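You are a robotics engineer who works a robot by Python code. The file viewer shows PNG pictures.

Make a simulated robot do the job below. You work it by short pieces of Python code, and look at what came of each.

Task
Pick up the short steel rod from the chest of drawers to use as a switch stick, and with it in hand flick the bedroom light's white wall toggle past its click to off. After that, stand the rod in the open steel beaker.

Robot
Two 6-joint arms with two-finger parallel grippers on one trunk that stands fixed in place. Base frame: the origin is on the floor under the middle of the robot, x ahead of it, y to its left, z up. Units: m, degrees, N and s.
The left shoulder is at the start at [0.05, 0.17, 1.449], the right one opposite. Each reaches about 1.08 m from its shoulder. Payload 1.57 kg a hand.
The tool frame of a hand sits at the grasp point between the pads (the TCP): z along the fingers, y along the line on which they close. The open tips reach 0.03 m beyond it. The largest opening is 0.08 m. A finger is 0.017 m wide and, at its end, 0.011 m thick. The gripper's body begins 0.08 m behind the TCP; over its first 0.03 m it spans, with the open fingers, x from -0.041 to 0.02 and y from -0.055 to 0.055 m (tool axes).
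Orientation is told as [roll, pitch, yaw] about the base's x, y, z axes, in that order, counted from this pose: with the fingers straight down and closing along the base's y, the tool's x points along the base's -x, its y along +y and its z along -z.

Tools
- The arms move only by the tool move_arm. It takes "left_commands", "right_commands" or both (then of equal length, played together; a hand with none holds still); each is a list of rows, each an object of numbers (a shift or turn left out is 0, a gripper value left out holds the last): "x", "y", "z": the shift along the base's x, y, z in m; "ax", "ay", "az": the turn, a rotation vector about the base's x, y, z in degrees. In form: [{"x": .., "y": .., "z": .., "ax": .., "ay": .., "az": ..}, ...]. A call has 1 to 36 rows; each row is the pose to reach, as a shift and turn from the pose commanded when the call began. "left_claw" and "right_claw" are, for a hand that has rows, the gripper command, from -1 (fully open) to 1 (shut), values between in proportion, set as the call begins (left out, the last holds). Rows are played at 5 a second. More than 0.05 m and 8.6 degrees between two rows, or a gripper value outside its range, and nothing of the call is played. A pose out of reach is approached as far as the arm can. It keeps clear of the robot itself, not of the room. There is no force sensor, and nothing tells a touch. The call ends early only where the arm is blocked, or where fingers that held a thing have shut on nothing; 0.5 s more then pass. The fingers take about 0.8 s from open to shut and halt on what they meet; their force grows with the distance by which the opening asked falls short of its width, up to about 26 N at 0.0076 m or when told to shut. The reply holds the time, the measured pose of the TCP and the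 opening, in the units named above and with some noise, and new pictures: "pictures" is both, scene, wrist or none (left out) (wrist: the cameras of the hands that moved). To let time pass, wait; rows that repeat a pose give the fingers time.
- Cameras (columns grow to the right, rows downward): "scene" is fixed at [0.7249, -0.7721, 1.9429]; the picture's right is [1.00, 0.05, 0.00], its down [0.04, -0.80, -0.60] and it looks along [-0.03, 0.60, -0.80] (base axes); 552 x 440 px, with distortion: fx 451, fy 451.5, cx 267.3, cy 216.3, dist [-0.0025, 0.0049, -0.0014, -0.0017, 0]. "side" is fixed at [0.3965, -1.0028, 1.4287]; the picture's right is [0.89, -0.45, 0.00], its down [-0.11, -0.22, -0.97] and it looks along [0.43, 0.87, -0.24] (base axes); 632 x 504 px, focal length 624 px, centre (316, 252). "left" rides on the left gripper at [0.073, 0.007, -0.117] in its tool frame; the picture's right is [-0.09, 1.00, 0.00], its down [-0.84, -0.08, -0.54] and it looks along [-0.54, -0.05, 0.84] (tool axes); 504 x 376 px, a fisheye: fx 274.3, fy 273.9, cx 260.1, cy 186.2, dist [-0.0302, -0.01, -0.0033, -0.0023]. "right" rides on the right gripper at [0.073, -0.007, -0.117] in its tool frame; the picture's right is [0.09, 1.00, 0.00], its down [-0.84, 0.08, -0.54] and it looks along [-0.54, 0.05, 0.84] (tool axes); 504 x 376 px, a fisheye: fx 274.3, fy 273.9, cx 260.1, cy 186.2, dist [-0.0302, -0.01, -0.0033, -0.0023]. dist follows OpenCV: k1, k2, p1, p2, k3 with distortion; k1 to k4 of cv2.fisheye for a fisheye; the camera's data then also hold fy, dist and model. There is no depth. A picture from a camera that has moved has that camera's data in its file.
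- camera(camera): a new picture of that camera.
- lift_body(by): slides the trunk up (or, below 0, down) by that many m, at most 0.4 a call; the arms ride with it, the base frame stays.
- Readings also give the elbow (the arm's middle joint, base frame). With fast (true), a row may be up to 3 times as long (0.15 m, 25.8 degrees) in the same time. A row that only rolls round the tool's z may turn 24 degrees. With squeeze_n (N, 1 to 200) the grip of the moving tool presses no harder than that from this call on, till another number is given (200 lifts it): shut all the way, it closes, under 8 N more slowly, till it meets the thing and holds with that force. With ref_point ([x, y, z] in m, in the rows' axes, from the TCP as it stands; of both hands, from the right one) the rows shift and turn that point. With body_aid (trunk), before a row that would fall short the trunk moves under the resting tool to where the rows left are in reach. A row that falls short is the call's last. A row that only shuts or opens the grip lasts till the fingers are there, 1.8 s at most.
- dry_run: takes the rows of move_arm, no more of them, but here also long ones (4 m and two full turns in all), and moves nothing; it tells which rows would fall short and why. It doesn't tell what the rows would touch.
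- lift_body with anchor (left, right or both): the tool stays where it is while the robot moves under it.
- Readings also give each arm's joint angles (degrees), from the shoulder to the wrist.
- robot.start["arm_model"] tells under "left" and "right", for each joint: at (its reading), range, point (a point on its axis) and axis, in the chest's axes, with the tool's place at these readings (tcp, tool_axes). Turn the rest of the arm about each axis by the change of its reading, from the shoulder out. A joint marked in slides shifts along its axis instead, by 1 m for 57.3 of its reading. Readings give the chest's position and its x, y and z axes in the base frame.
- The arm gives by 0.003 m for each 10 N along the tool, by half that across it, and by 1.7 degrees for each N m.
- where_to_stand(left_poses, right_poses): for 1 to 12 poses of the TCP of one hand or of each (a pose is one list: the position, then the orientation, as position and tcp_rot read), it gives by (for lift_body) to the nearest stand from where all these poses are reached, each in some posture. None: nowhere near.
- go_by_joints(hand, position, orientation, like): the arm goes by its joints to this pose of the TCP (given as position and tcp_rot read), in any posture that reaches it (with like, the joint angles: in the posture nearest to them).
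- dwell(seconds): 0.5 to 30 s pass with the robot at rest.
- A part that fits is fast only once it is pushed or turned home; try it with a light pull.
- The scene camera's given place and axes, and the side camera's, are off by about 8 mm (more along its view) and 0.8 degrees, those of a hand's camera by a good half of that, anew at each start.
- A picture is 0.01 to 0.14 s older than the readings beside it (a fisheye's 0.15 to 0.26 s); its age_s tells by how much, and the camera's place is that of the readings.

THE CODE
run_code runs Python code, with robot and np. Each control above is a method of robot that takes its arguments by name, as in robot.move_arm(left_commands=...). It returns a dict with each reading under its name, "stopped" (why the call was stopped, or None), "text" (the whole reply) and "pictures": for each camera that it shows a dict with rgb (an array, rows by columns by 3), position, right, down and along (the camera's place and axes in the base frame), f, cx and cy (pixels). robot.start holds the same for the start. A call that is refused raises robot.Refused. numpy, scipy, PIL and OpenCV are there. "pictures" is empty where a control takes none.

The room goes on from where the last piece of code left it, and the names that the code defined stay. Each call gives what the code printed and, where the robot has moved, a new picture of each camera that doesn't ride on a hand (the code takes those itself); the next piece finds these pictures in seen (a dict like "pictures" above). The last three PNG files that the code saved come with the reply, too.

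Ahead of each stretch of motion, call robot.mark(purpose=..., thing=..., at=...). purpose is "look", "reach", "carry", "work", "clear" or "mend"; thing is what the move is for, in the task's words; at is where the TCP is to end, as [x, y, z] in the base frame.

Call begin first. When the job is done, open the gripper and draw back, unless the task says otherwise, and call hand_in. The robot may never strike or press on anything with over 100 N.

Request:
begin()

```text
The code runs in /workdir/runs/start0.
time_s: 0.0
left_position: [0.7934, 0.17, 1.2265]
left_tcp_rot: [0.1, 0.0, 0.0]
left_width: 0.0798
left_joint angles: [0.0, 0.0, 9.1, 10.5, -0.1, -89.9, 0.1]
left_elbow: [0.6885, 0.17, 1.4491]
right_position: [0.7924, -0.1701, 1.2268]
right_tcp_rot: [0.0, 0.1, -0.1]
right_width: 0.0799
right_joint angles: [0.0, 0.0, 8.5, 11.1, 0.0, -90.0, 0.0]
right_elbow: [0.6884, -0.1695, 1.4468]
trunk travel left (down, up): [-0.954, 0.016]
chest position: [0.0024, 0.0005, 1.4486]
chest axes: [[1.0, 0.0, -0.0018], [0.0, 1.0, 0.0], [0.0018, 0.0, 1.0]]
at 0 s; pictures: scene, side
```

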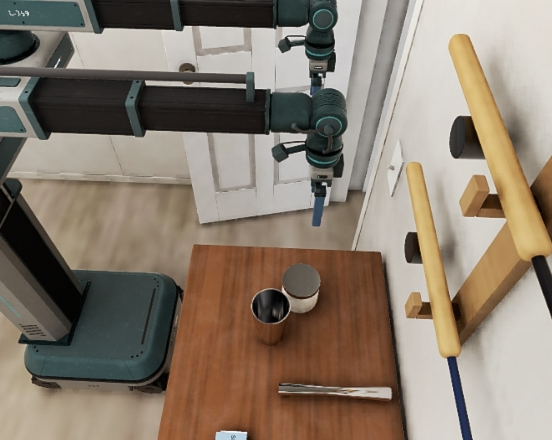

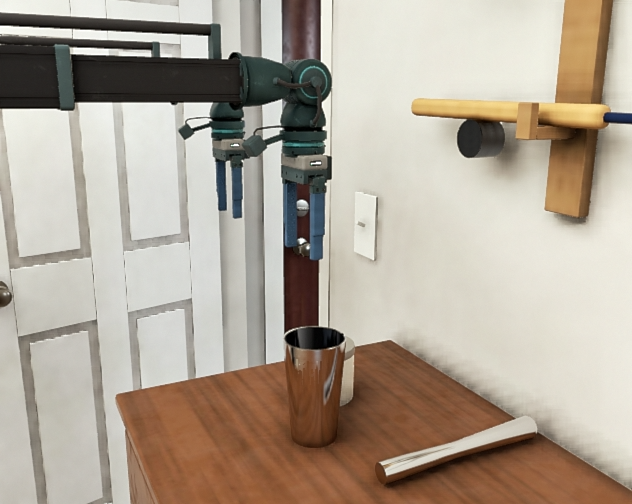

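```python
import numpy as np, cv2, json
from PIL import Image
print(robot.start.keys())
print(json.dumps(robot.start['arm_model'],default=str))
P={}
for c in ['scene','side','left','right']:
    r=robot.camera(camera=c)
    p=r['pictures'][c]; P[c]=p
    print(c,{k:v for k,v in p.items() if k!='rgb'})
def up(p,name,s=2,box=None):
    im=Image.fromarray(p['rgb'])
    if box: im=im.crop(box)
    im.resize((im.width*s,im.height*s),Image.BICUBIC).save(name)
up(P['scene'],'scene.png');up(P['side'],'side.png');up(P['right'],'right.png')
```

```text
dict_keys(['stopped', 'text', 'time_s', 'left_position', 'left_tcp_rot', 'left_width', 'left_joint angles', 'left_elbow', 'right_position', 'right_tcp_rot', 'right_width', 'right_joint angles', 'right_elbow', 'trunk travel left (down, up)', 'chest position', 'chest axes', 'pictures', 'arm_model'])
{"left": {"at": [-0.01, 0.0, 9.09, 10.47, -0.05, -89.91, 0.06], "range": [[-107.0, 107.0], [0.0, 0.0], [0.0, 14.0], [0.0, 14.0], [-164.0, 164.0], [-115.0, 115.0], [-172.0, 172.0]], "point": [[0.0476, 0.17, -0.1092], [0.0474, 0.17, 0.0008], [0.4861, 0.1699, 0.0016], [0.6887, 0.1699, 0.0019], [0.6887, 0.1699, 0.0019], [0.7887, 0.1698, 0.0021], [0.789, 0.1699, -0.0629]], "axis": [[-0.0018, 0.0, 1.0], [0.0, 0.0, 0.0], [1.0, -0.0002, 0.0018], [1.0, -0.0002, 0.0018], [-1.0, 0.0002, -0.0018], [-0.0002, -1.0, -0.001], [-0.0034, -0.001, 1.0]], "slides": [false, false, true, true, false, false, false], "tcp": [0.7895, 0.17, -0.2179], "tool_axes": [[-1.0, -0.0009, -0.0034], [-0.0009, 1.0, 0.001], [0.0034, 0.001, -1.0]]}, "right": {"at": [0.0, 0.01, 8.49, 11.08, 0.0, -89.96, 0.0], "range": [[-107.0, 107.0], [0.0, 0.0], [0.0, 14.0], [0.0, 14.0], [-164.0, 164.0], [-115.0, 115.0], [-172.0, 172.0]], "point": [[0.0476, -0.17, -0.1092], [0.0474, -0.17, 0.0008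], [0.4755, -0.17, 0.0016], [0.6889, -0.17, 0.0019], [0.6889, -0.17, 0.0019], [0.7889, -0.17, 0.0021], [0.7891, -0.17, -0.0629]], "axis": [[0.0018, 0.0, -1.0], [0.0, 0.0, 0.0], [1.0, 0.0, 0.0018], [1.0, 0.0, 0.0018], [1.0, 0.0, 0.0018], [0.0, -1.0, 0.0001], [0.0025, -0.0001, -1.0]], "slides": [false, false, true, true, false, false, false], "tcp": [0.7894, -0.17, -0.2179], "tool_axes": [[-1.0, 0.0, -0.0025], [0.0, 1.0, -0.0001], [0.0025, -0.0001, -1.0]]}}
scene {'position': array([ 0.7249, -0.7721,  1.9429]), 'right': array([0.9986, 0.0536, 0.    ]), 'down': array([ 0.0428, -0.7972, -0.6023]), 'along': array([-0.0323,  0.6014, -0.7983]), 'f': 451.0, 'cx': 267.3, 'cy': 216.3, 'fy': 451.5, 'dist': array([-0.0025,  0.0049, -0.0014, -0.0017,  0.    ]), 'model': 'radial', 'age_s': 0.025}
side {'position': array([ 0.3965, -1.0028,  1.4287]), 'right': array([ 0.8949, -0.4463,  0.    ]), 'down': array([-0.1077, -0.216 , -0.9704]), 'along': array([ 0.4331,  0.8684, -0.2414]), 'f': 624.3, 'cx': 316.0, 'cy': 252.0, 'age_s': 0.023}
left {'position': array([0.7193, 0.1768, 1.3442]), 'right': array([9.120e-02, 9.958e-01, 1.000e-04]), 'down': array([ 0.8366, -0.0768,  0.5425]), 'along': array([ 0.5403, -0.0494, -0.84  ]), 'f': 274.3, 'cx': 260.1, 'cy': 186.2, 'fy': 273.9, 'dist': array([-0.0302, -0.01  , -0.0033, -0.0023]), 'model': 'fisheye', 'age_s': 0.2}
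right {'position': array([ 0.7215, -0.1763,  1.3444]), 'right': array([-9.080e-02,  9.959e-01, -7.000e-04]), 'down': array([0.8369, 0.0766, 0.5421]), 'along': array([ 0.5399,  0.0487, -0.8403]), 'f': 274.3, 'cx': 260.1, 'cy': 186.2, 'fy': 273.9, 'dist': array([-0.0302, -0.01  , -0.0033, -0.0023]), 'model': 'fisheye', 'age_s': 0.205}
at 0 s; pictures: scene.png, side.png, right.png
```

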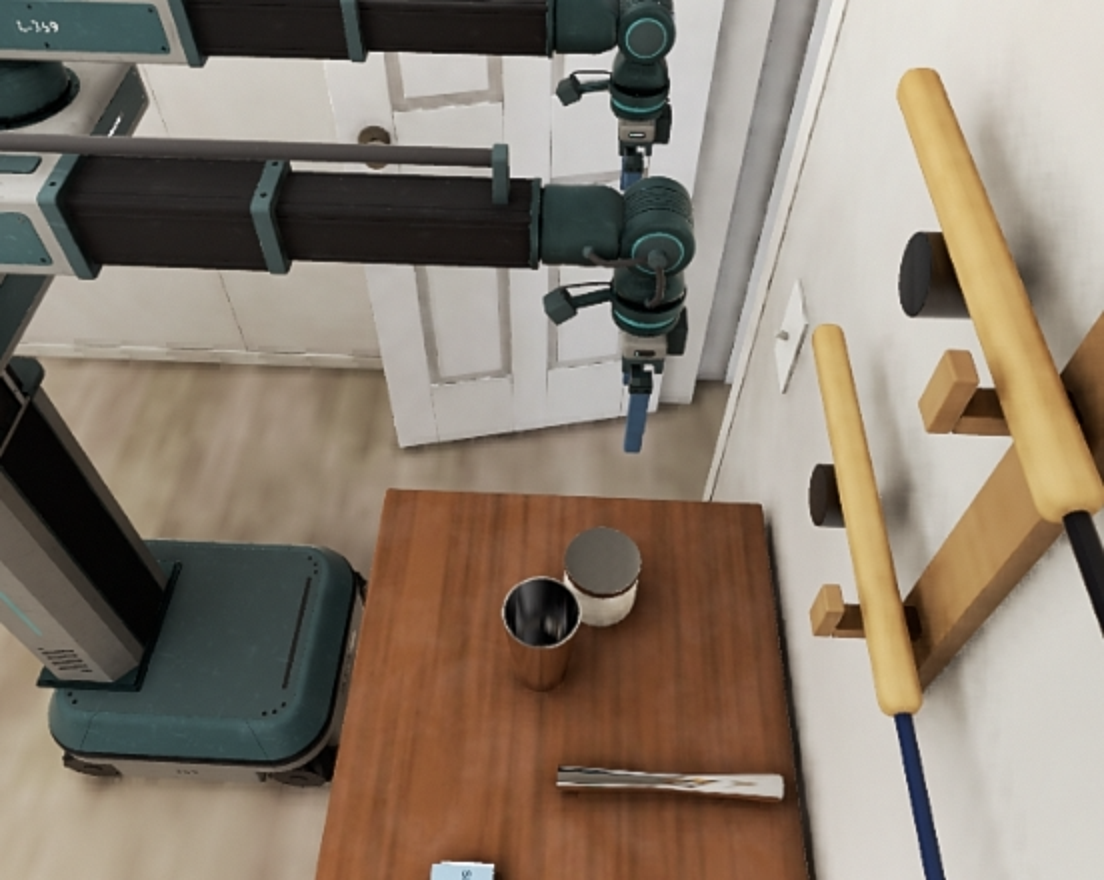

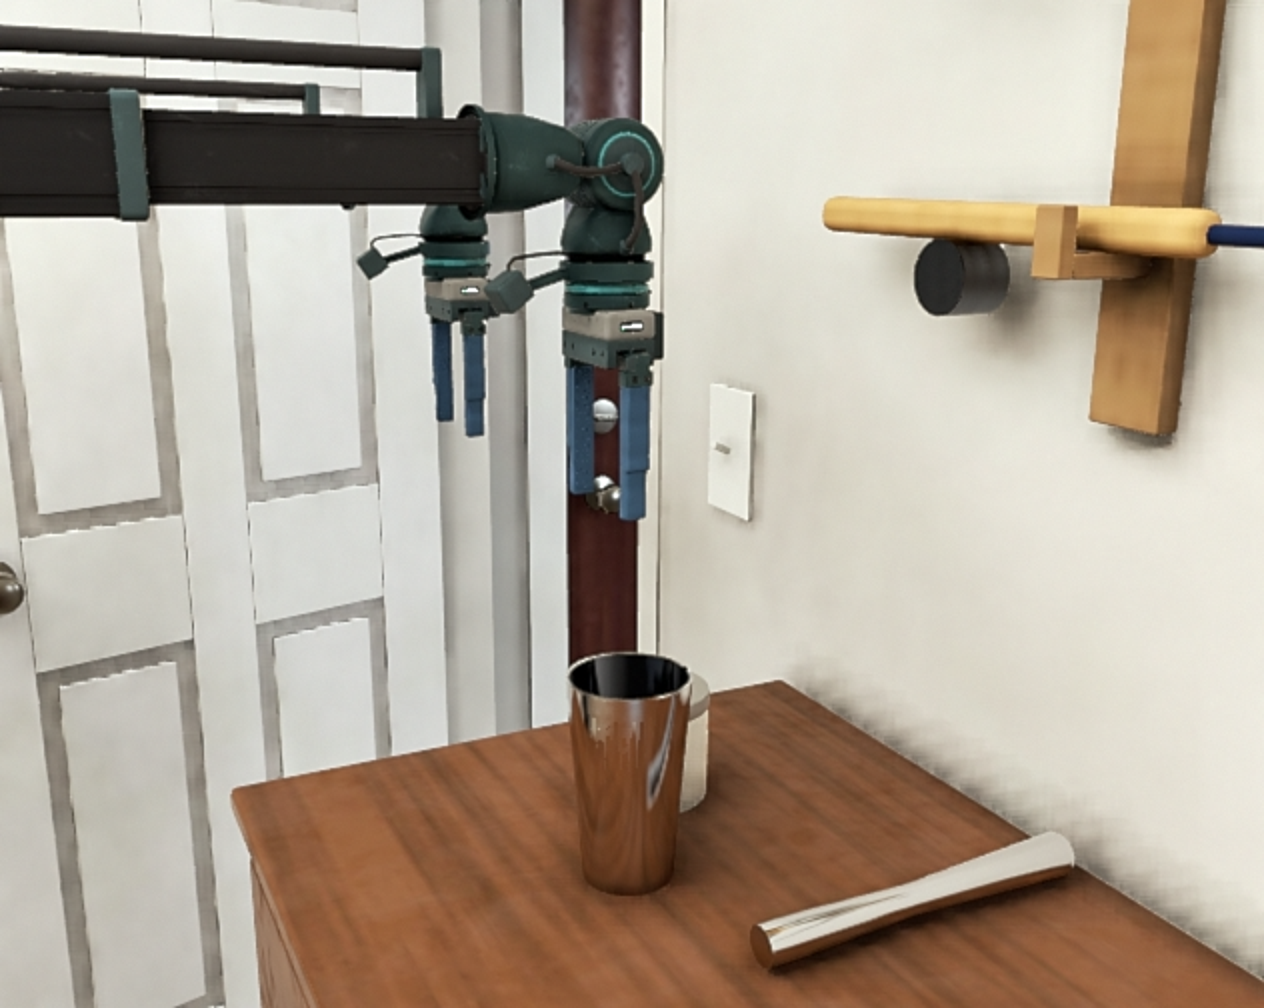

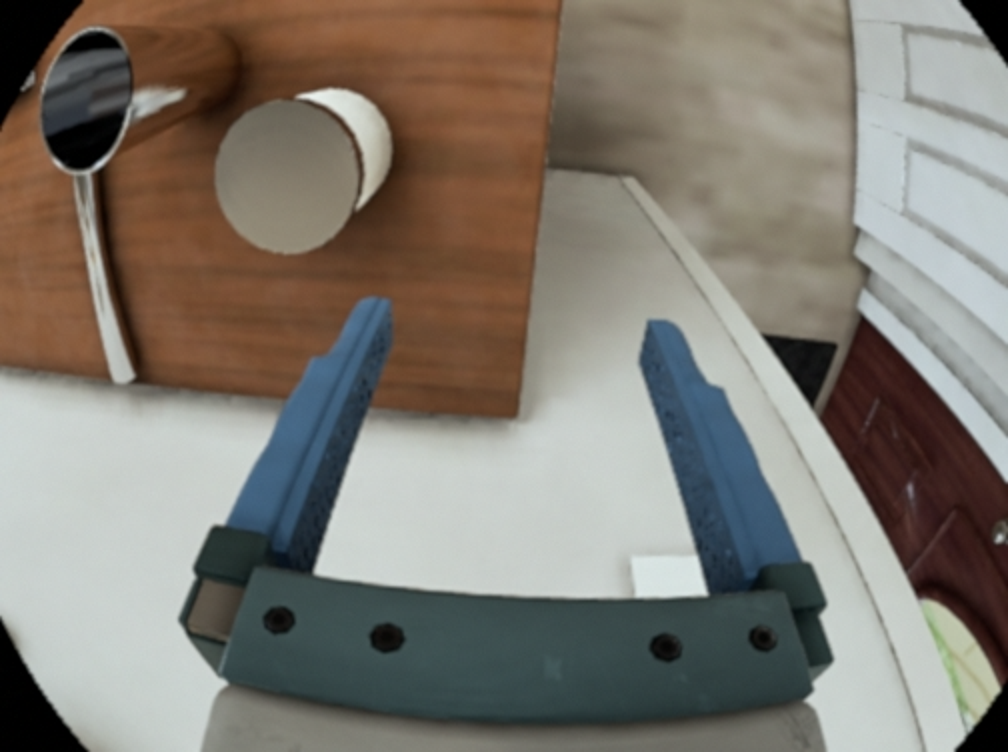

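```python
up(P['left'],'left.png')
def grid(p,name,box,s=8,step=10):
    from PIL import ImageDraw
    im=Image.fromarray(p['rgb'] if isinstance(p,dict) else p).crop(box)
    im=im.resize((im.width*s,im.height*s),Image.BICUBIC)
    d=ImageDraw.Draw(im)
    for x in range((box[0]+step-1)//step*step,box[2],step):
        X=(x-box[0]+.5)*s; d.line([X,0,X,8],fill='red'); d.text((X+2,8),str(x),fill='red')
        for y in range((box[1]+step-1)//step*step,box[3],step):
            Y=(y-box[1]+.5)*s; d.ellipse([X-1,Y-1,X+1,Y+1],fill='lime')
    for y in range((box[1]+step-1)//step*step,box[3],step):
        Y=(y-box[1]+.5)*s; d.line([0,Y,8,Y],fill='red'); d.text((10,Y-5),str(y),fill='red')
    if name: im.save(name)
    return im
def avg(c,n=8):
    ps=[robot.camera(camera=c)['pictures'][c] for i in range(n)]
    p=dict(ps[-1]); p['rgb']=np.mean([q['rgb'].astype(float) for q in ps],0).round().astype(np.uint8)
    for k in ['position','right','down','along']: p[k]=np.mean([q[k] for q in ps],0)
    return p
A={c:avg(c) for c in ['scene','side','left','right']}
def hcat(ims,name):
    W=sum(i.width for i in ims);H=max(i.height for i in ims)
    o=Image.new('RGB',(W,H));x=0
    for i in ims:o.paste(i,(x,0));x+=i.width
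    o.save(name)
hcat([grid(A['scene'],None,(375,130,420,205),12),grid(A['side'],None,(345,187,390,267),12)],'sw.png')
```

```text
at 0 s; pictures: left.png, sw.png
```

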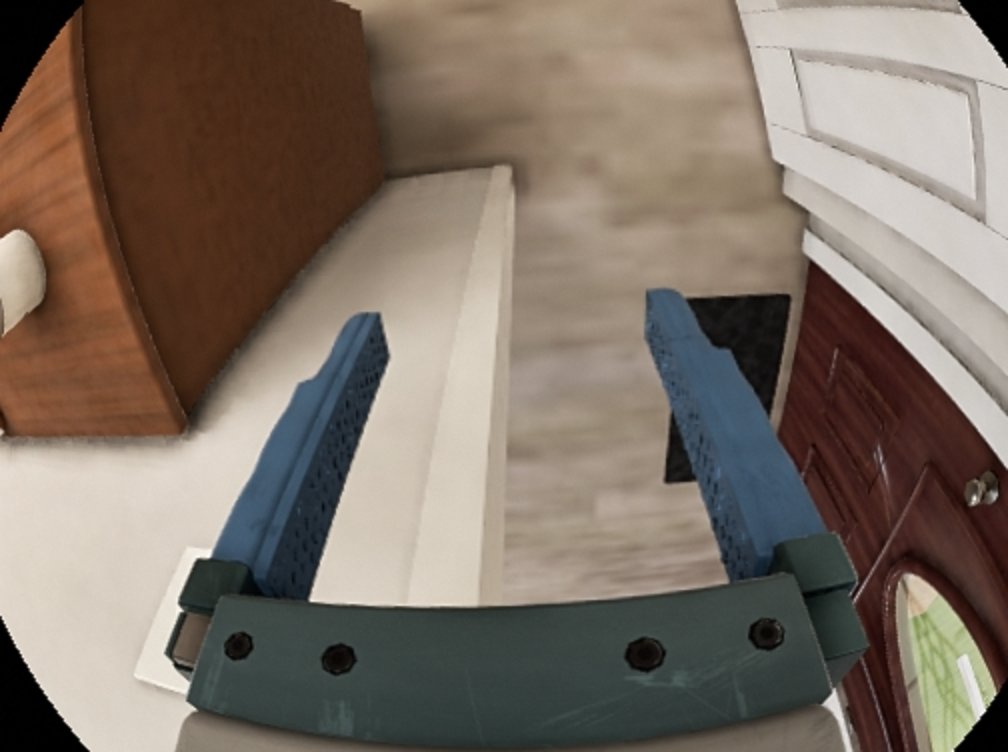

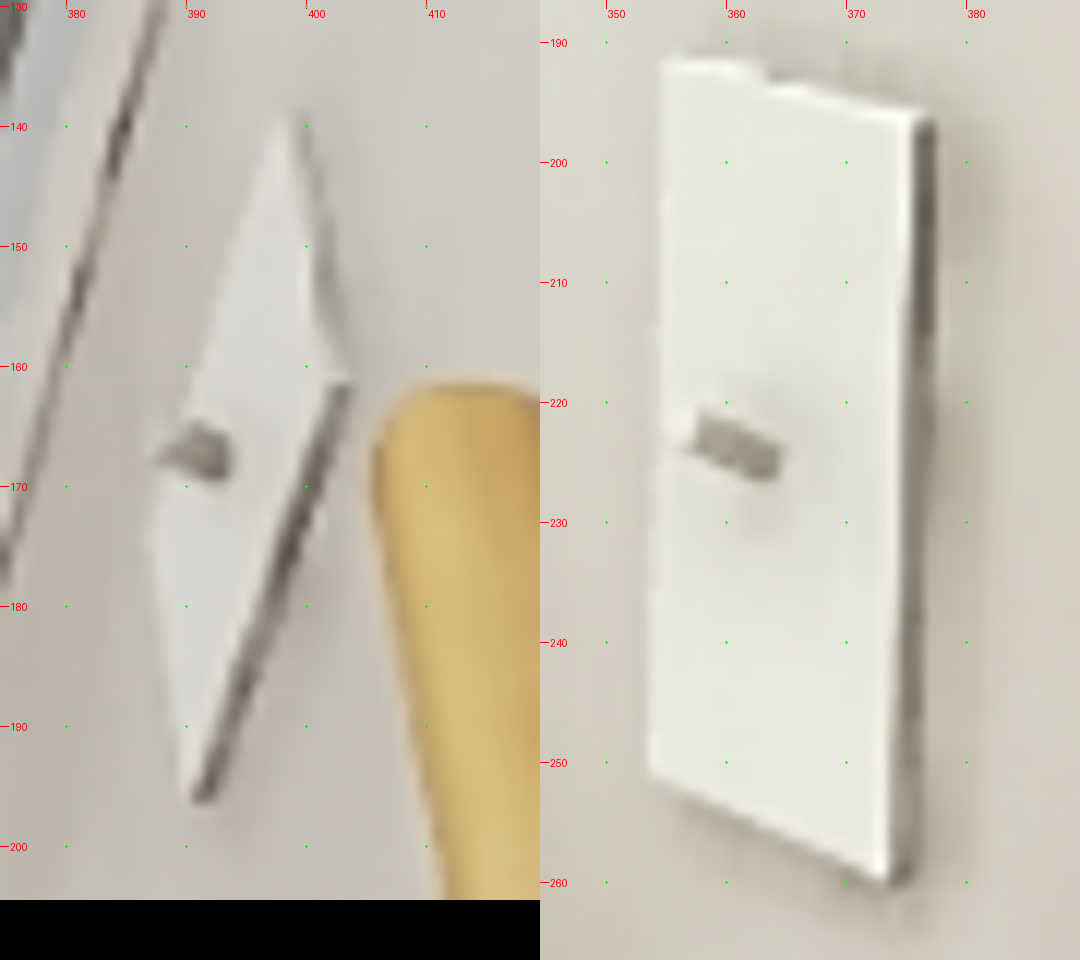

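```python
grid(A['scene'],'a.png',(240,235,410,415),7)
grid(A['side'],'b.png',(270,315,560,500),5)
hcat([grid(A['scene'],None,(295,60,345,235),6),grid(A['side'],None,(205,150,345,270),8)],'c.png')
```

```text
at 0 s; pictures: a.png, b.png, c.png
```

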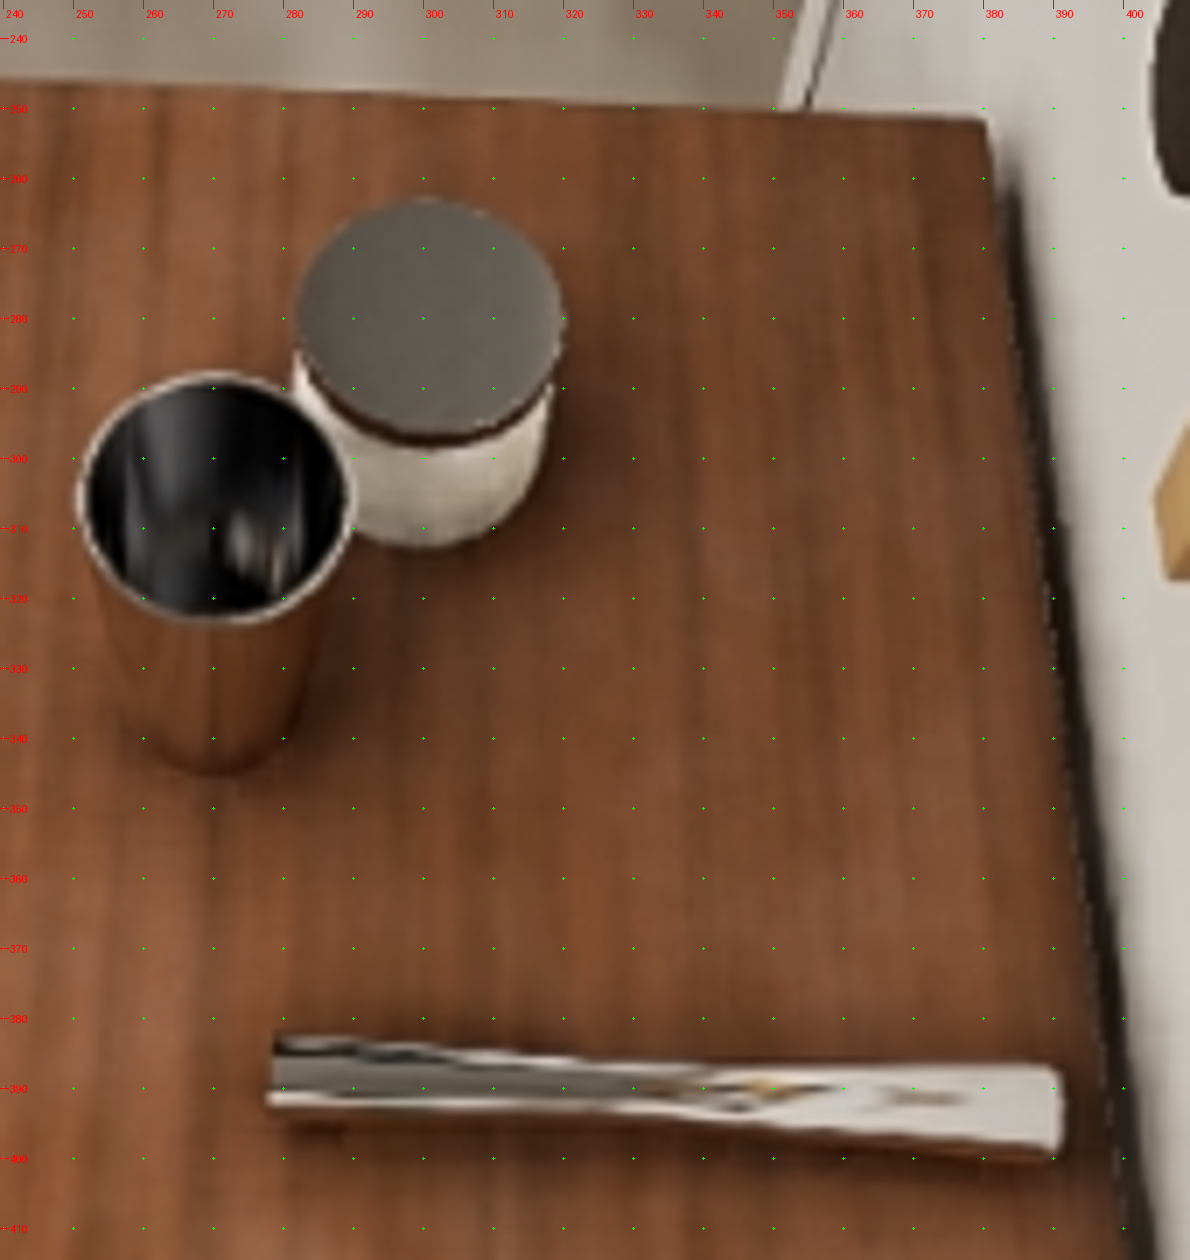

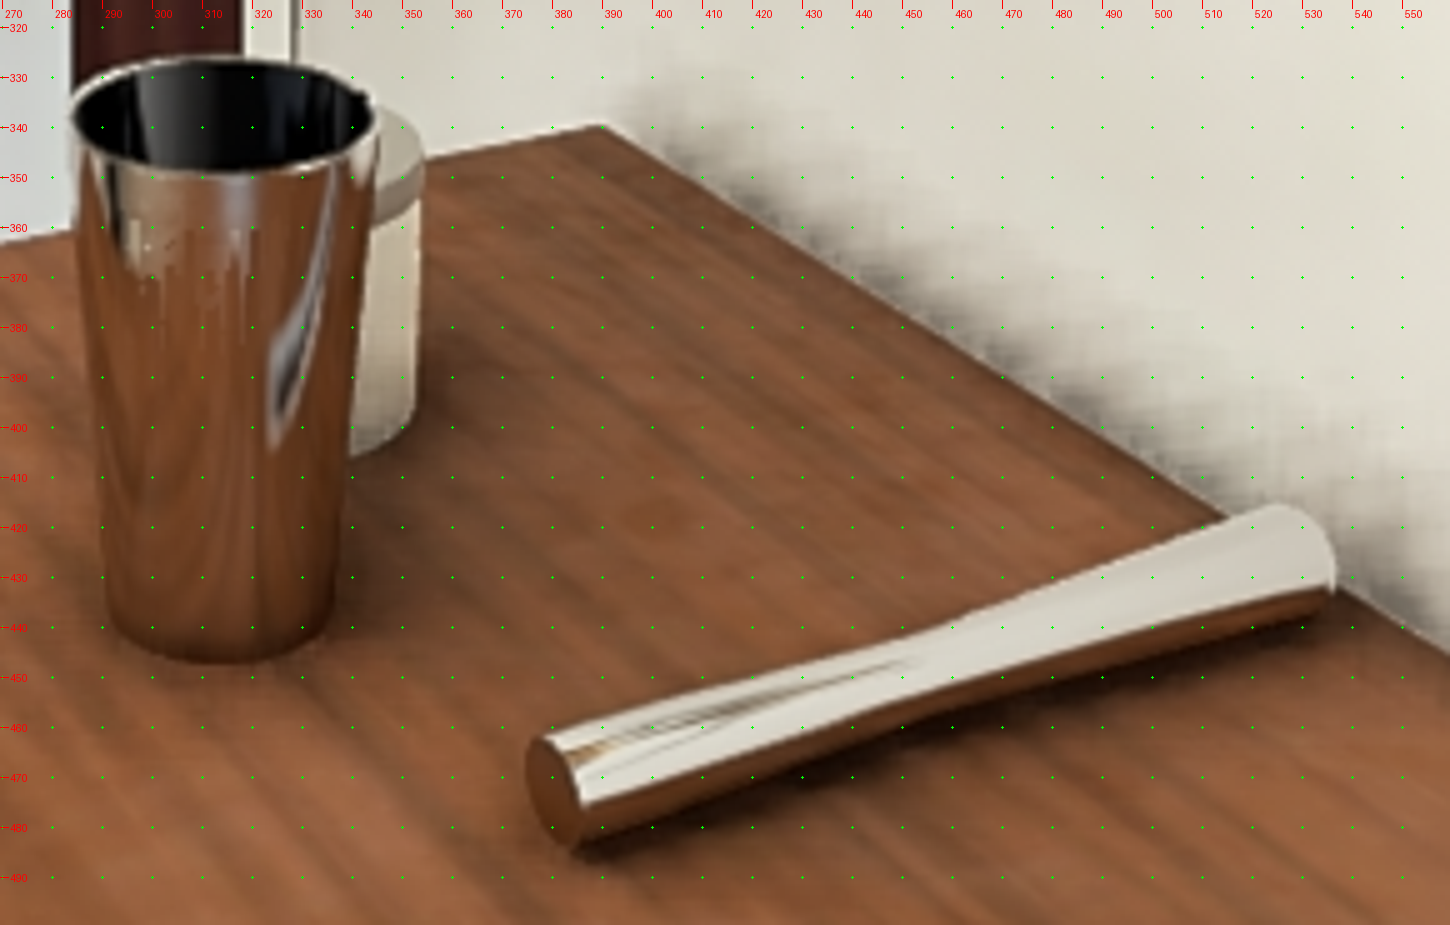

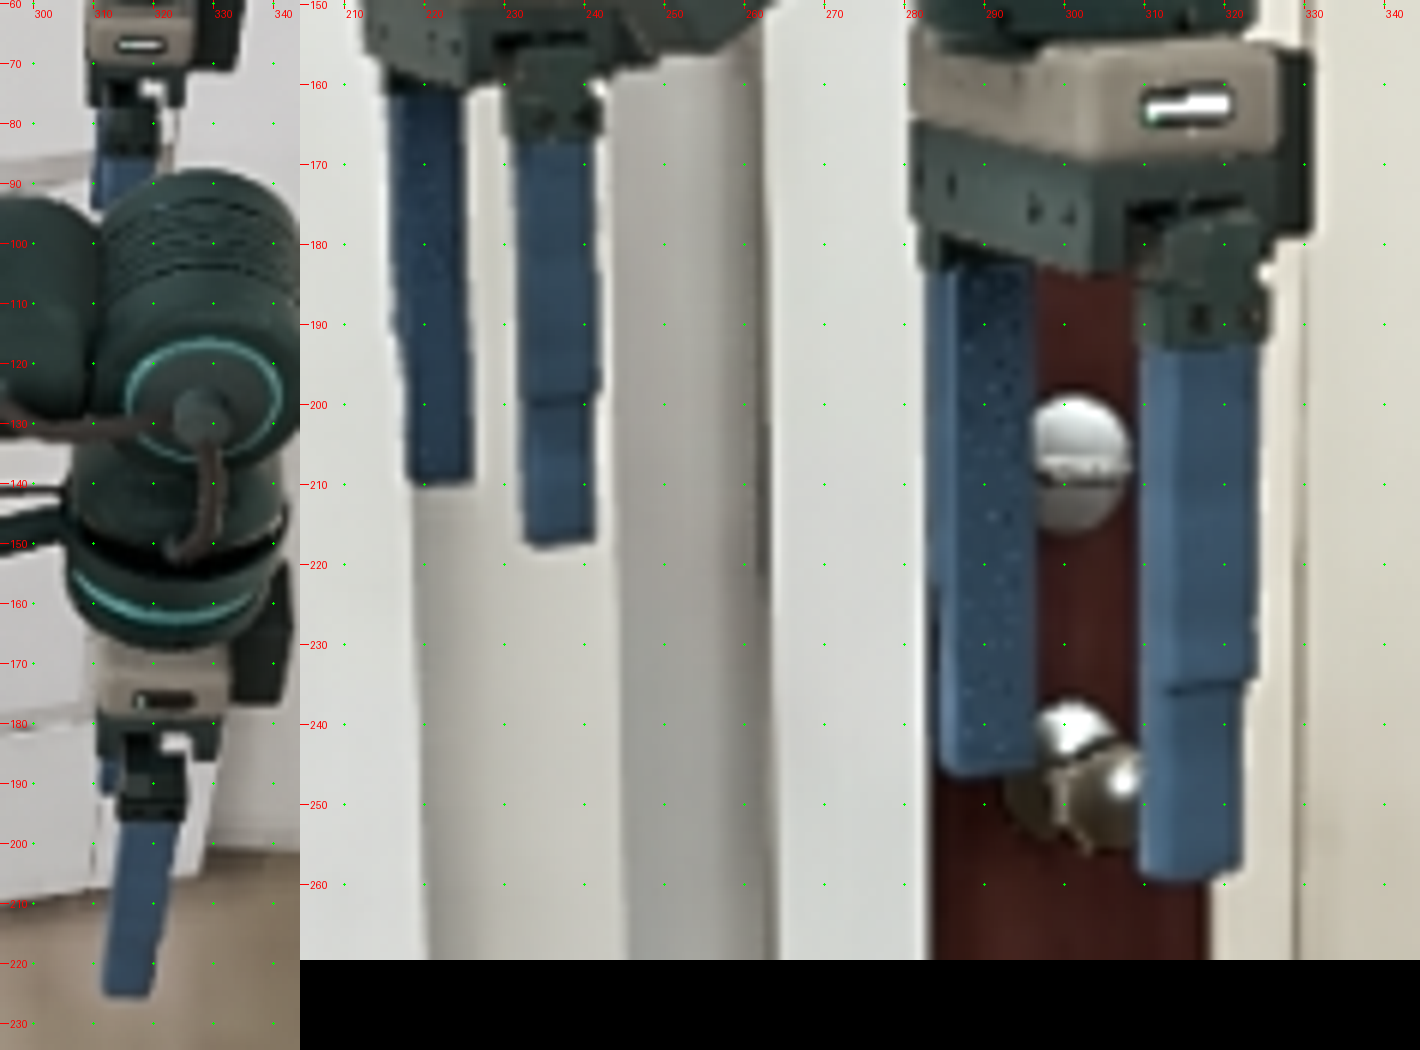

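```python
from scipy.spatial.transform import Rotation as Rot
from scipy.optimize import least_squares
def Rm(p): 
    M=np.array([p['right'],p['down'],p['along']]).T
    u,s,v=np.linalg.svd(M); return u@v
def K(p): return np.array([[p['f'],0,p['cx']],[0,p.get('fy',p['f']),p['cy']],[0,0,1.]])
def proj(p,X):
    X=np.atleast_2d(np.array(X,float)); c=(X-p['position'])@Rm(p)
    if p.get('model')=='fisheye':
        r=np.hypot(c[:,0],c[:,1]); th=np.arctan2(r,c[:,2]); k=p['dist']
        td=th*(1+k[0]*th**2+k[1]*th**4+k[2]*th**6+k[3]*th**8)
        o=np.c_[p['f']*td*c[:,0]/np.maximum(r,1e-9)+p['cx'],p['fy']*td*c[:,1]/np.maximum(r,1e-9)+p['cy']]
    else:
        o=cv2.projectPoints(c.reshape(-1,1,3),np.zeros(3),np.zeros(3),K(p),np.array(p.get('dist',np.zeros(5)),float))[0].reshape(-1,2)
    return o if len(o)>1 else o[0]
def ray(p,uv):
    uv=np.array(uv,float).reshape(1,1,2)
    if p.get('model')=='fisheye': n=cv2.fisheye.undistortPoints(uv,K(p),np.array(p['dist'],float)).ravel()
    else: n=cv2.undistortPoints(uv,K(p),np.array(p.get('dist',np.zeros(5)),float)).ravel()
    d=Rm(p)@np.r_[n,1]; return d/np.linalg.norm(d)
def tri(obs):
    M=np.zeros((3,3));b=np.zeros(3)
    for p,uv in obs:
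        d=ray(p,uv);Q=np.eye(3)-np.outer(d,d);M+=Q;b+=Q@p['position']
    X=np.linalg.solve(M,b)
    return X,[np.round(proj(p,X)-uv,1) for p,uv in obs]
def onplane(p,uv,val,ax=2):
    d=ray(p,uv);return p['position']+d*(val-p['position'][ax])/d[ax]
np.set_printoptions(precision=4,suppress=True)
S,D=A['scene'],A['side']
pts={'corner_bl':((380.5,251.5),(390,339.3)),'corner_fl':((193.5,244.7),(116,394)),'beaker':((270.3,305.5),(314.2,337.5)),
'rod_near':((278.3,389.3),(381,473)),'rod_far':((391,393.5),(529,427)),'plate_tr':((402,161.3),(375.2,196.2)),'plate_br':((390.3,196.3),(373.3,260.5)),
'plate_tl':((397.5,138.5),(354.5,191.3)),'plate_bl':((386.5,174),(353.5,251)),'tog_tip':((389,166),(357,222))}
for k,(a,b) in pts.items(): print(k,*tri([(S,a),(D,b)]))
for h in ['left','right']:
    t=np.array(robot.start[h+'_position'])
    for s in [1,-1]:
        X=t+[0,s*0.0455,-0.03]; print(h,s,proj(S,X),proj(D,X))
grid(A['right'],'a.png',(0,0,290,220),5)
grid(A['left'],'b.png',(0,170,150,360),6)
grid(A['right'],'c.png',(290,140,400,320),6)
```

```text
corner_bl [ 0.9617 -0.167   1.0243] [array([-2.1, -1.7]), array([3.6, 1. ])]
corner_fl [ 0.5074 -0.1745  1.0274] [array([-2.4, -1.4]), array([4.6, 1.5])]
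beaker [ 0.7065 -0.3862  1.1517] [array([-1.8, -1.5]), array([3.7, 1.1])]
rod_near [ 0.7282 -0.5066  1.0355] [array([-2.2, -2.2]), array([5.3, 1.6])]
rod_far [ 0.949  -0.5006  1.031 ] [array([-2.5, -2.9]), array([5.8, 1.4])]
plate_tr [ 0.9672 -0.0968  1.2614] [array([-1.8, -1.3]), array([2.6, 0.7])]
plate_br [ 0.9673 -0.0961  1.1466] [array([-1.8, -1.4]), array([2.8, 0.8])]
plate_tl [ 0.9662 -0.0274  1.2606] [array([-1.8, -1.3]), array([2.5, 0.7])]
plate_bl [ 0.965  -0.03    1.1495] [array([-1.8, -1.3]), array([2.7, 0.8])]
tog_tip [ 0.9536 -0.062   1.2108] [array([-2.2, -1.6]), array([3.2, 0.9])]
left 1 [313.3267  88.9226] [224.4643 212.8725]
left -1 [313.6261 111.717 ] [239.4786 220.4788]
right 1 [314.1382 186.9339] [292.2559 247.3899]
right -1 [314.5242 220.4863] [318.0262 260.4603]
at 0 s; pictures: a.png, b.png, c.png
```

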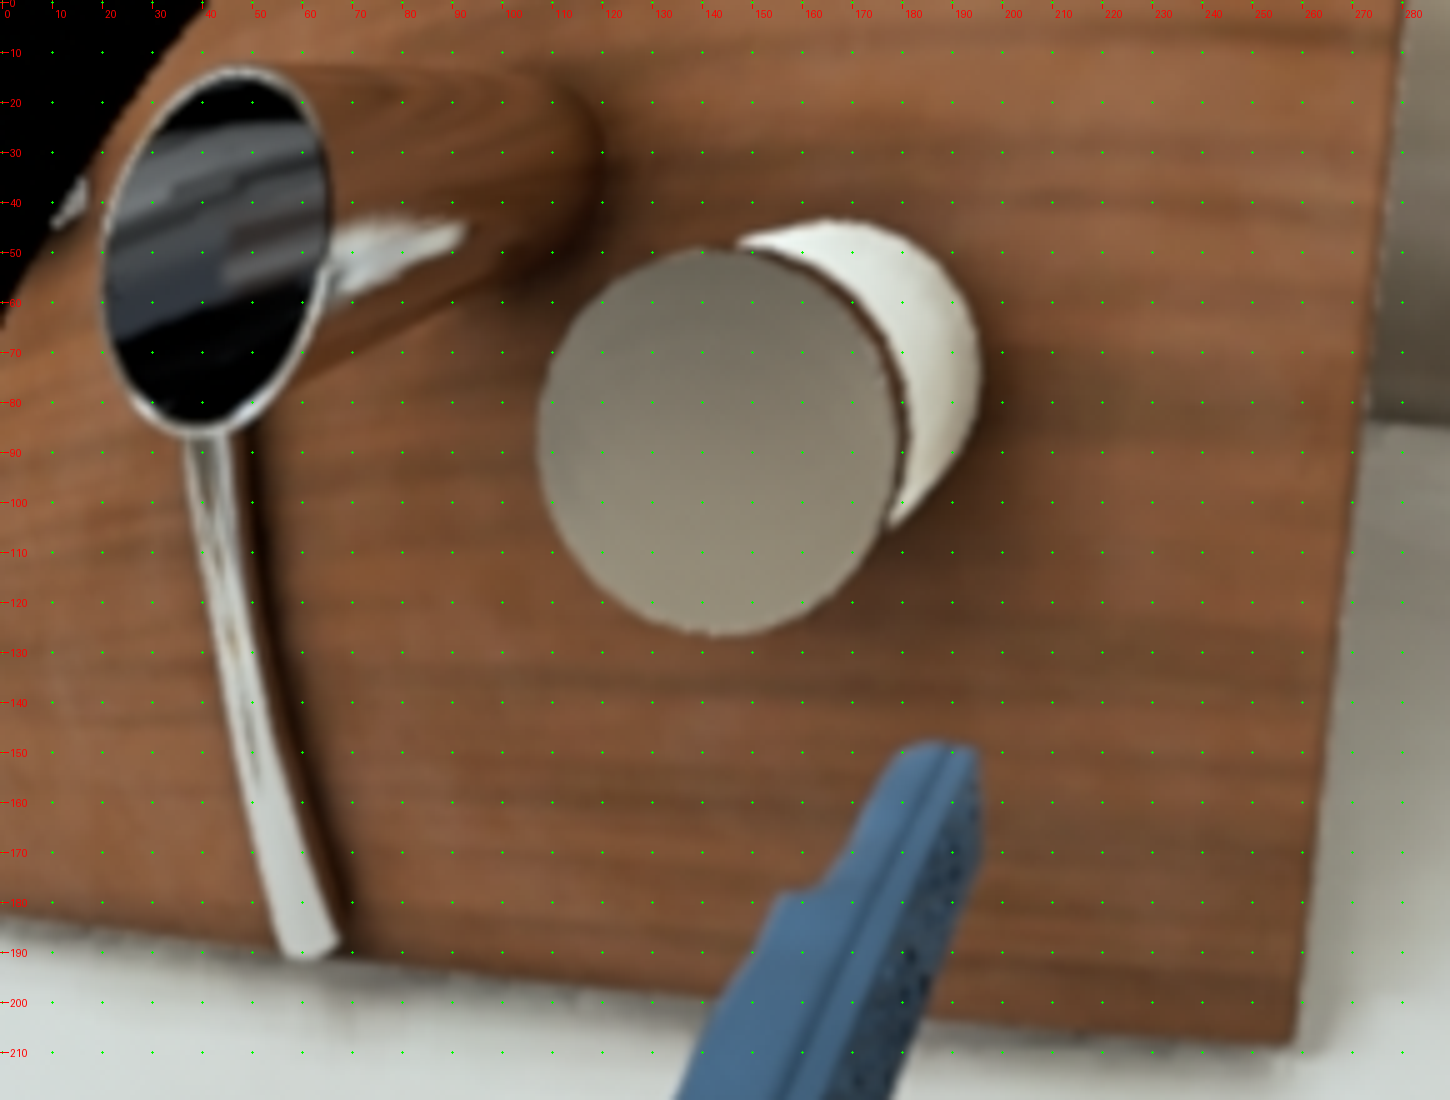

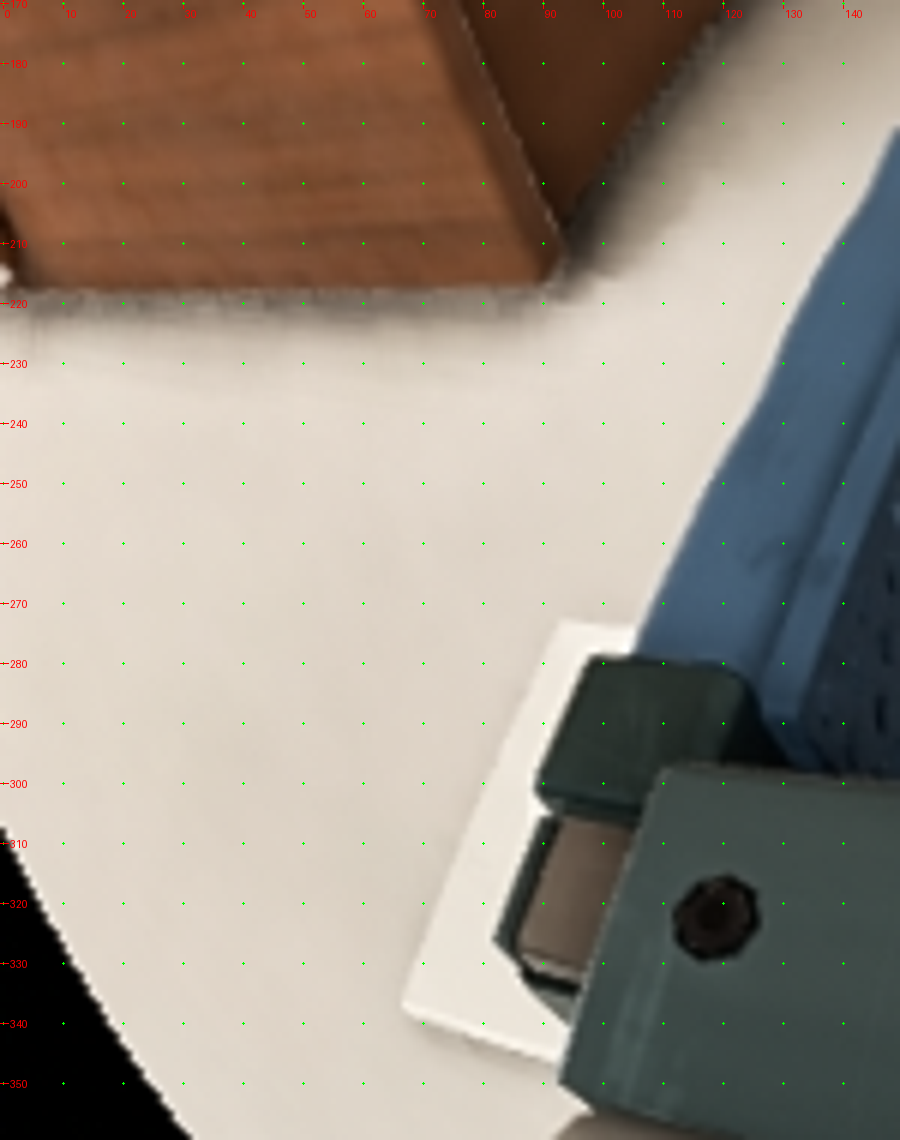

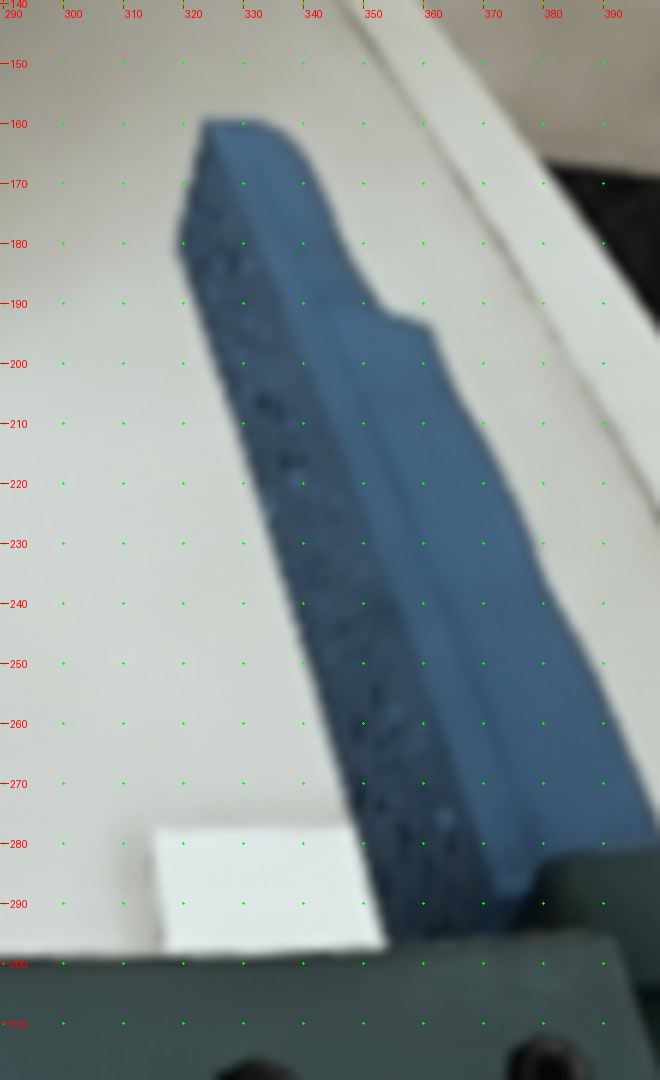

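```python
R0=np.diag([-1.,1,-1])
def toolR(rpy): return Rot.from_euler('xyz',rpy,degrees=True).as_matrix()@R0
def rpy_of(R): return Rot.from_matrix(R@R0.T).as_euler('xyz',degrees=True)
def rd(n=10):
    rs=[robot.camera(camera='side') for i in range(n)]
    o={}
    for h in ['left','right']:
        o[h]=(np.mean([r[h+'_position'] for r in rs],0),Rot.from_matrix([toolR(r[h+'_tcp_rot']) for r in rs]).mean().as_matrix(),np.mean([r[h+'_width'] for r in rs]))
    return o
r=robot.camera(camera='side'); print(r.keys()); print(r['text'])
```

```text
dict_keys(['stopped', 'text', 'taken', 'pictures'])
taken
at 0 s; pictures: none, as the robot has not moved
```

```python
for c in ['left','right']: print(A[c]['position'],P[c]['position'],A[c]['along'],P[c]['along'])
def adj(p,v):
    q=dict(p);M=Rm(p);M2=M@Rot.from_rotvec(v[3:]).as_matrix()
    q['position']=p['position']+M@v[:3];q['right'],q['down'],q['along']=M2.T
    return q
def pose(r,h): return np.array(r[h+'_position']),toolR(r[h+'_tcp_rot'])
def tp(po,x): return po[0]+po[1]@np.array(x)
pL,pR=pose(robot.start,'left'),pose(robot.start,'right')
for h,po in [('left',pL),('right',pR)]:
    print(h,(A[h]['position']-po[0])@po[1], po[1].T@Rm(A[h]))
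    for sy in [1,-1]:
        for sx in [1,-1]: print(sy,sx,proj(A[h],tp(po,[sx*.0085,sy*.04,.03])))
hcat([grid(A['left'],None,(160,140,210,200),10),grid(A['left'],None,(305,130,355,190),10)],'a.png')
hcat([grid(A['scene'],None,(180,235,210,265),14),grid(A['side'],None,(105,380,145,430),14)],'b.png')
```

```text
[0.7193 0.1768 1.3442] [0.7193 0.1768 1.3442] [ 0.5403 -0.0494 -0.84  ] [ 0.5403 -0.0494 -0.84  ]
[ 0.7215 -0.1763  1.3444] [ 0.7215 -0.1763  1.3444] [ 0.5399  0.0487 -0.8403] [ 0.5399  0.0487 -0.8403]
left [ 0.0741  0.007  -0.1177] [[-0.0913 -0.8365 -0.5403]
 [ 0.9958 -0.0758 -0.0509]
 [ 0.0016 -0.5427  0.84  ]]
1 1 [325.8667 139.5403]
1 -1 [325.3032 164.4942]
-1 1 [193.2574 150.5067]
-1 -1 [198.6995 174.4464]
right [ 0.0711 -0.0063 -0.1175] [[ 0.0925 -0.8357 -0.5413]
 [ 0.9957  0.0781  0.0496]
 [ 0.0008 -0.5435  0.8394]]
1 1 [327.3843 145.9602]
1 -1 [321.8949 170.296 ]
-1 1 [193.5609 134.5479]
-1 -1 [194.0627 159.8906]
at 0 s; pictures: a.png, b.png
```

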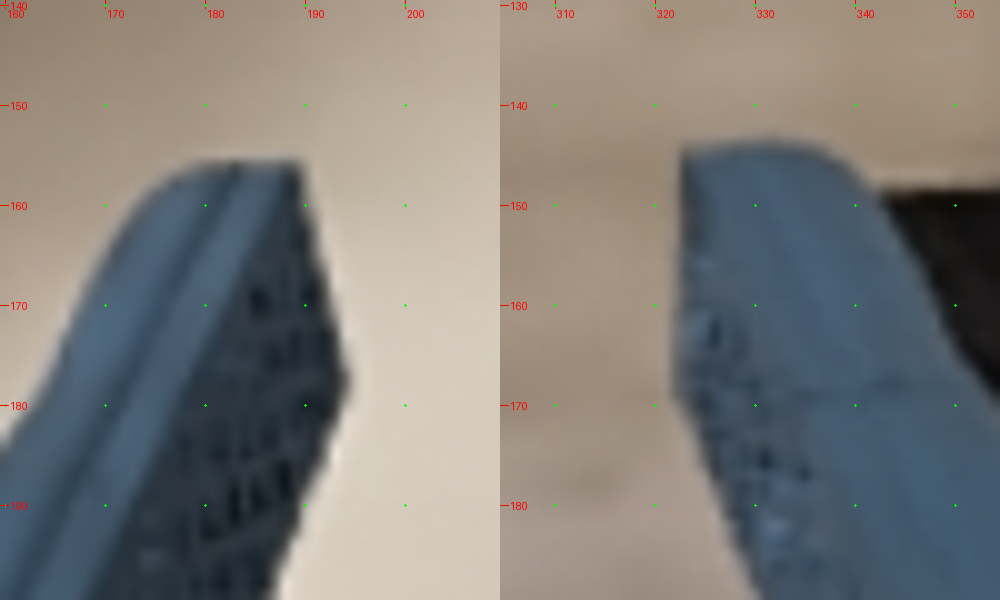

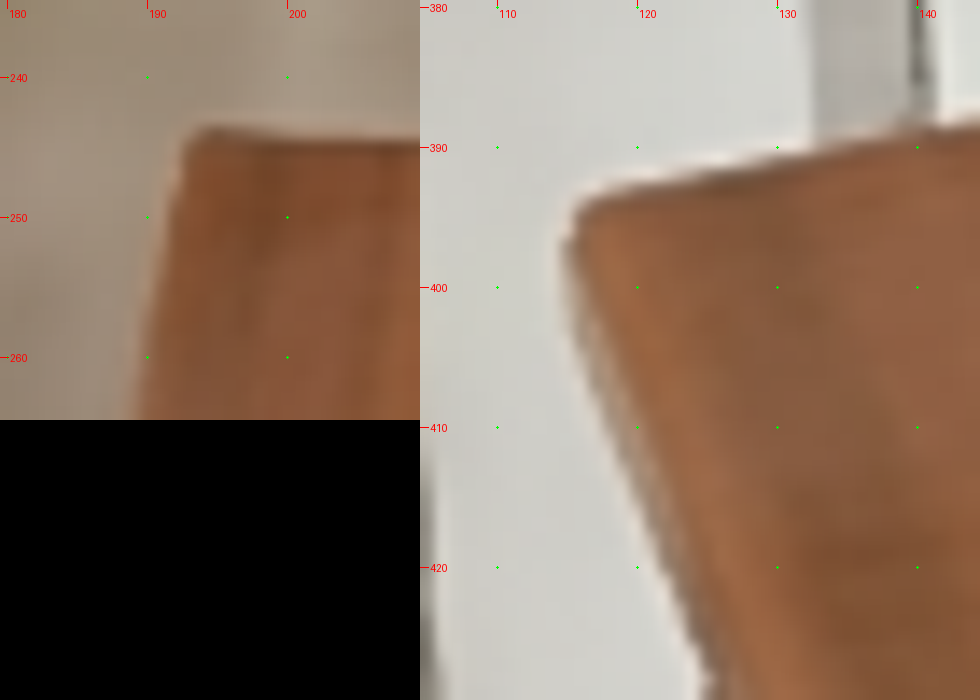

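```python
obs={'corner_bl':{'scene':(380.5,251.5),'side':(390,339.3),'right':(258.3,208.7),'left':(89.5,217)},
'corner_fl':{'scene':(192.8,243.8),'side':(115.7,393.8)},
'rod_near':{'scene':(278.3,389.3),'side':(381,473)},
'plate_tr':{'scene':(402,161.3),'side':(375.2,196.2),'left':(66.3,337.5)},
'plate_br':{'scene':(390.3,196.3),'side':(373.3,260.5),'left':(93,273),'right':(316,277.5)},
'plate_tl':{'scene':(397.5,138.5),'side':(354.5,191.3)},'plate_bl':{'scene':(386.5,174),'side':(353.5,251)},
'tog':{'scene':(390.3,164.7),'side':(357.7,220.7)},'togbase':{'scene':(393.3,169.6),'side':(364.2,226.7)}}
rim={'scene':[(270.3,288.2),(289.6,305.5),(270,323),(251,305.5)],
'side':[(284,337.5),(344.5,338),(314,326),(314,349.2)],
'right':[(47.5,13.5),(65.5,44),(39.5,85.5),(20,56)]}
names=list(obs);cams=['scene','side','left','right']
X0=np.array([tri([(A[c],uv) for c,uv in obs[n].items()])[0] for n in names])
th=np.linspace(0,2*np.pi,721)
def circd(p,C,r,uvs):
    q=proj(p,C+r*np.c_[np.cos(th),np.sin(th),0*th]); c=q.mean(0);o=[]
    for uv in uvs:
        i=np.argmin(np.linalg.norm(q[:-1]-uv,axis=1));t=q[i+1]-q[i];n=np.array([t[1],-t[0]])/np.linalg.norm(t)
        o.append((uv-q[i])@n)
    return np.array(o)
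def unpack(x):
    return {c:adj(A[c],x[6*i:6*i+6]) for i,c in enumerate(cams)},dict(zip(names,x[24:24+3*len(names)].reshape(-1,3))),x[24+3*len(names):]
def res(x):
    C,X,e=unpack(x);r=[]
    for i,c in enumerate(cams):
        s=np.array([.005,.005,.008,.009,.009,.009])*(1 if i<2 else .6); r+=list(x[6*i:6*i+6]/s)
    for n in names:
        for c,uv in obs[n].items(): r+=list((proj(C[c],X[n])-uv)/(0.6 if c in('scene','side') else 1.2))
    hw,tl=e[4],e[5]; r+=[(hw-.008)/.001,(tl-.03)/.001]
    dL,dR=e[6:9],e[9:12]; r+=list(dL/.001)+list(dR/.001)
    L=(pL[0]+dL,pL[1]);Rr=(pR[0]+dR,pR[1])
    for po,c,uvs in [(Rr,'right',[(323.3,159.5),(319,180),(194.5,149),(196,169.5)]),(L,'left',[(322.7,144),(321.7,168),(189.5,155.5),(194.3,178)])]:
        for (sy,sx),uv in zip([(1,1),(1,-1),(-1,1),(-1,-1)],uvs): r+=list((proj(C[c],tp(po,[sx*hw,sy*.04,tl]))-uv)/1.2)
    for po,sy,uv in [(Rr,-1,(315.7,258.7)),(Rr,1,(290.4,245.5)),(L,1,(222,209.7)),(L,-1,(236.8,217.2))]:
        r+=list((proj(C['side'],tp(po,[0,sy*.0455,tl]))-uv)/.6)
    r+=list((proj(C['scene'],tp(Rr,[0,-.0495,tl]))-(315.4,225.7))/.7)
    for c in rim: r+=list(circd(C[c],e[:3],e[3],np.array(rim[c]))/.7)
    r+=[(X['corner_bl'][2]-X['corner_fl'][2])/.001]
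    r+=list((X['plate_tr']-X['plate_br'])[:2]/.0005)+list((X['plate_tl']-X['plate_bl'])[:2]/.0005)
    return np.array(r)
x0=np.r_[np.zeros(24),X0.ravel(),.7065,-.386,1.152,.036,.008,.03,np.zeros(6)]
sol=least_squares(res,x0,x_scale=0.001,diff_step=None)
C,X,e=unpack(sol.x);print(sol.cost*2,len(sol.fun));print(sol.x[:24].reshape(4,6));print(e)
cov=np.linalg.inv(sol.jac.T@sol.jac);sd=np.sqrt(np.diag(cov))
for i,n in enumerate(names):print(n,X[n],sd[24+3*i:27+3*i])
print(np.round(sol.fun,1))
CV={c:sol.x[6*i:6*i+6] for i,c in enumerate(cams)}
```

```text
20.511063323018742 121
[[ 0.0011 -0.0003  0.003   0.008  -0.0011  0.002 ]
 [ 0.0018 -0.0023  0.0015 -0.0058  0.0023 -0.0037]
 [ 0.0021 -0.0024 -0.0002 -0.0009 -0.0001 -0.0003]
 [ 0.0008 -0.0059 -0.007  -0.0002 -0.0019  0.0029]]
[ 0.7099 -0.3783  1.1484  0.0363  0.0078  0.0298 -0.0001 -0.0002  0.0005
  0.0009 -0.0001 -0.0004]
corner_bl [ 0.9668 -0.1571  1.0178] [0.0017 0.0017 0.002 ]
corner_fl [ 0.5077 -0.1574  1.0179] [0.0018 0.003  0.0021]
rod_near [ 0.7312 -0.4997  1.0308] [0.0018 0.0024 0.0026]
plate_tr [ 0.9735 -0.0848  1.2562] [0.0015 0.0015 0.0016]
plate_br [ 0.9735 -0.0848  1.1407] [0.0015 0.0015 0.0017]
plate_tl [ 0.972  -0.0162  1.2561] [0.0019 0.0027 0.0019]
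plate_bl [ 0.972  -0.0163  1.1427] [0.0019 0.0027 0.0021]
tog [ 0.9624 -0.0476  1.2072] [0.0021 0.003  0.002 ]
togbase [ 0.9718 -0.0535  1.1967] [0.0021 0.003  0.0021]
[ 0.2 -0.1  0.4  0.9 -0.1  0.2  0.4 -0.5  0.2 -0.6  0.3 -0.4  0.7 -0.8
 -0.  -0.2 -0.  -0.1  0.3 -2.  -1.4 -0.  -0.4  0.5 -0.6  0.1 -0.1  0.1
 -0.   0.7  0.   0.5 -0.1 -0.3  0.1  0.2 -0.3 -0.3  0.2  0.1  0.3 -0.3
 -0.3  0.5 -0.5  0.3  0.2  0.1 -0.2  0.1  0.1 -0.2 -0.2  0.3 -0.1  0.3
 -0.  -0.2  0.4 -0.1 -0.3  0.1 -0.6 -0.5  0.6  0.2  0.2  0.2 -0.2 -0.1
 -0.2 -0.2 -0.1 -0.2  0.5  0.9 -0.1 -0.4  0.1 -0.6 -0.3 -0.2  0.5 -0.5
 -0.3  0.7 -0.3  0.5  0.2 -0.5  0.   0.1  0.3 -0.5  0.2 -0.3 -0.3 -0.5
  0.1 -0.2  0.4  0.3 -0.4  0.2 -0.5 -0.2  0.1 -1.   0.4  0.2  0.1 -0.2
  0.3  0.1 -0.1  0.1 -0.2  0.1 -0.   0.   0.1]
at 0 s; pictures: none, as the robot has not moved
```

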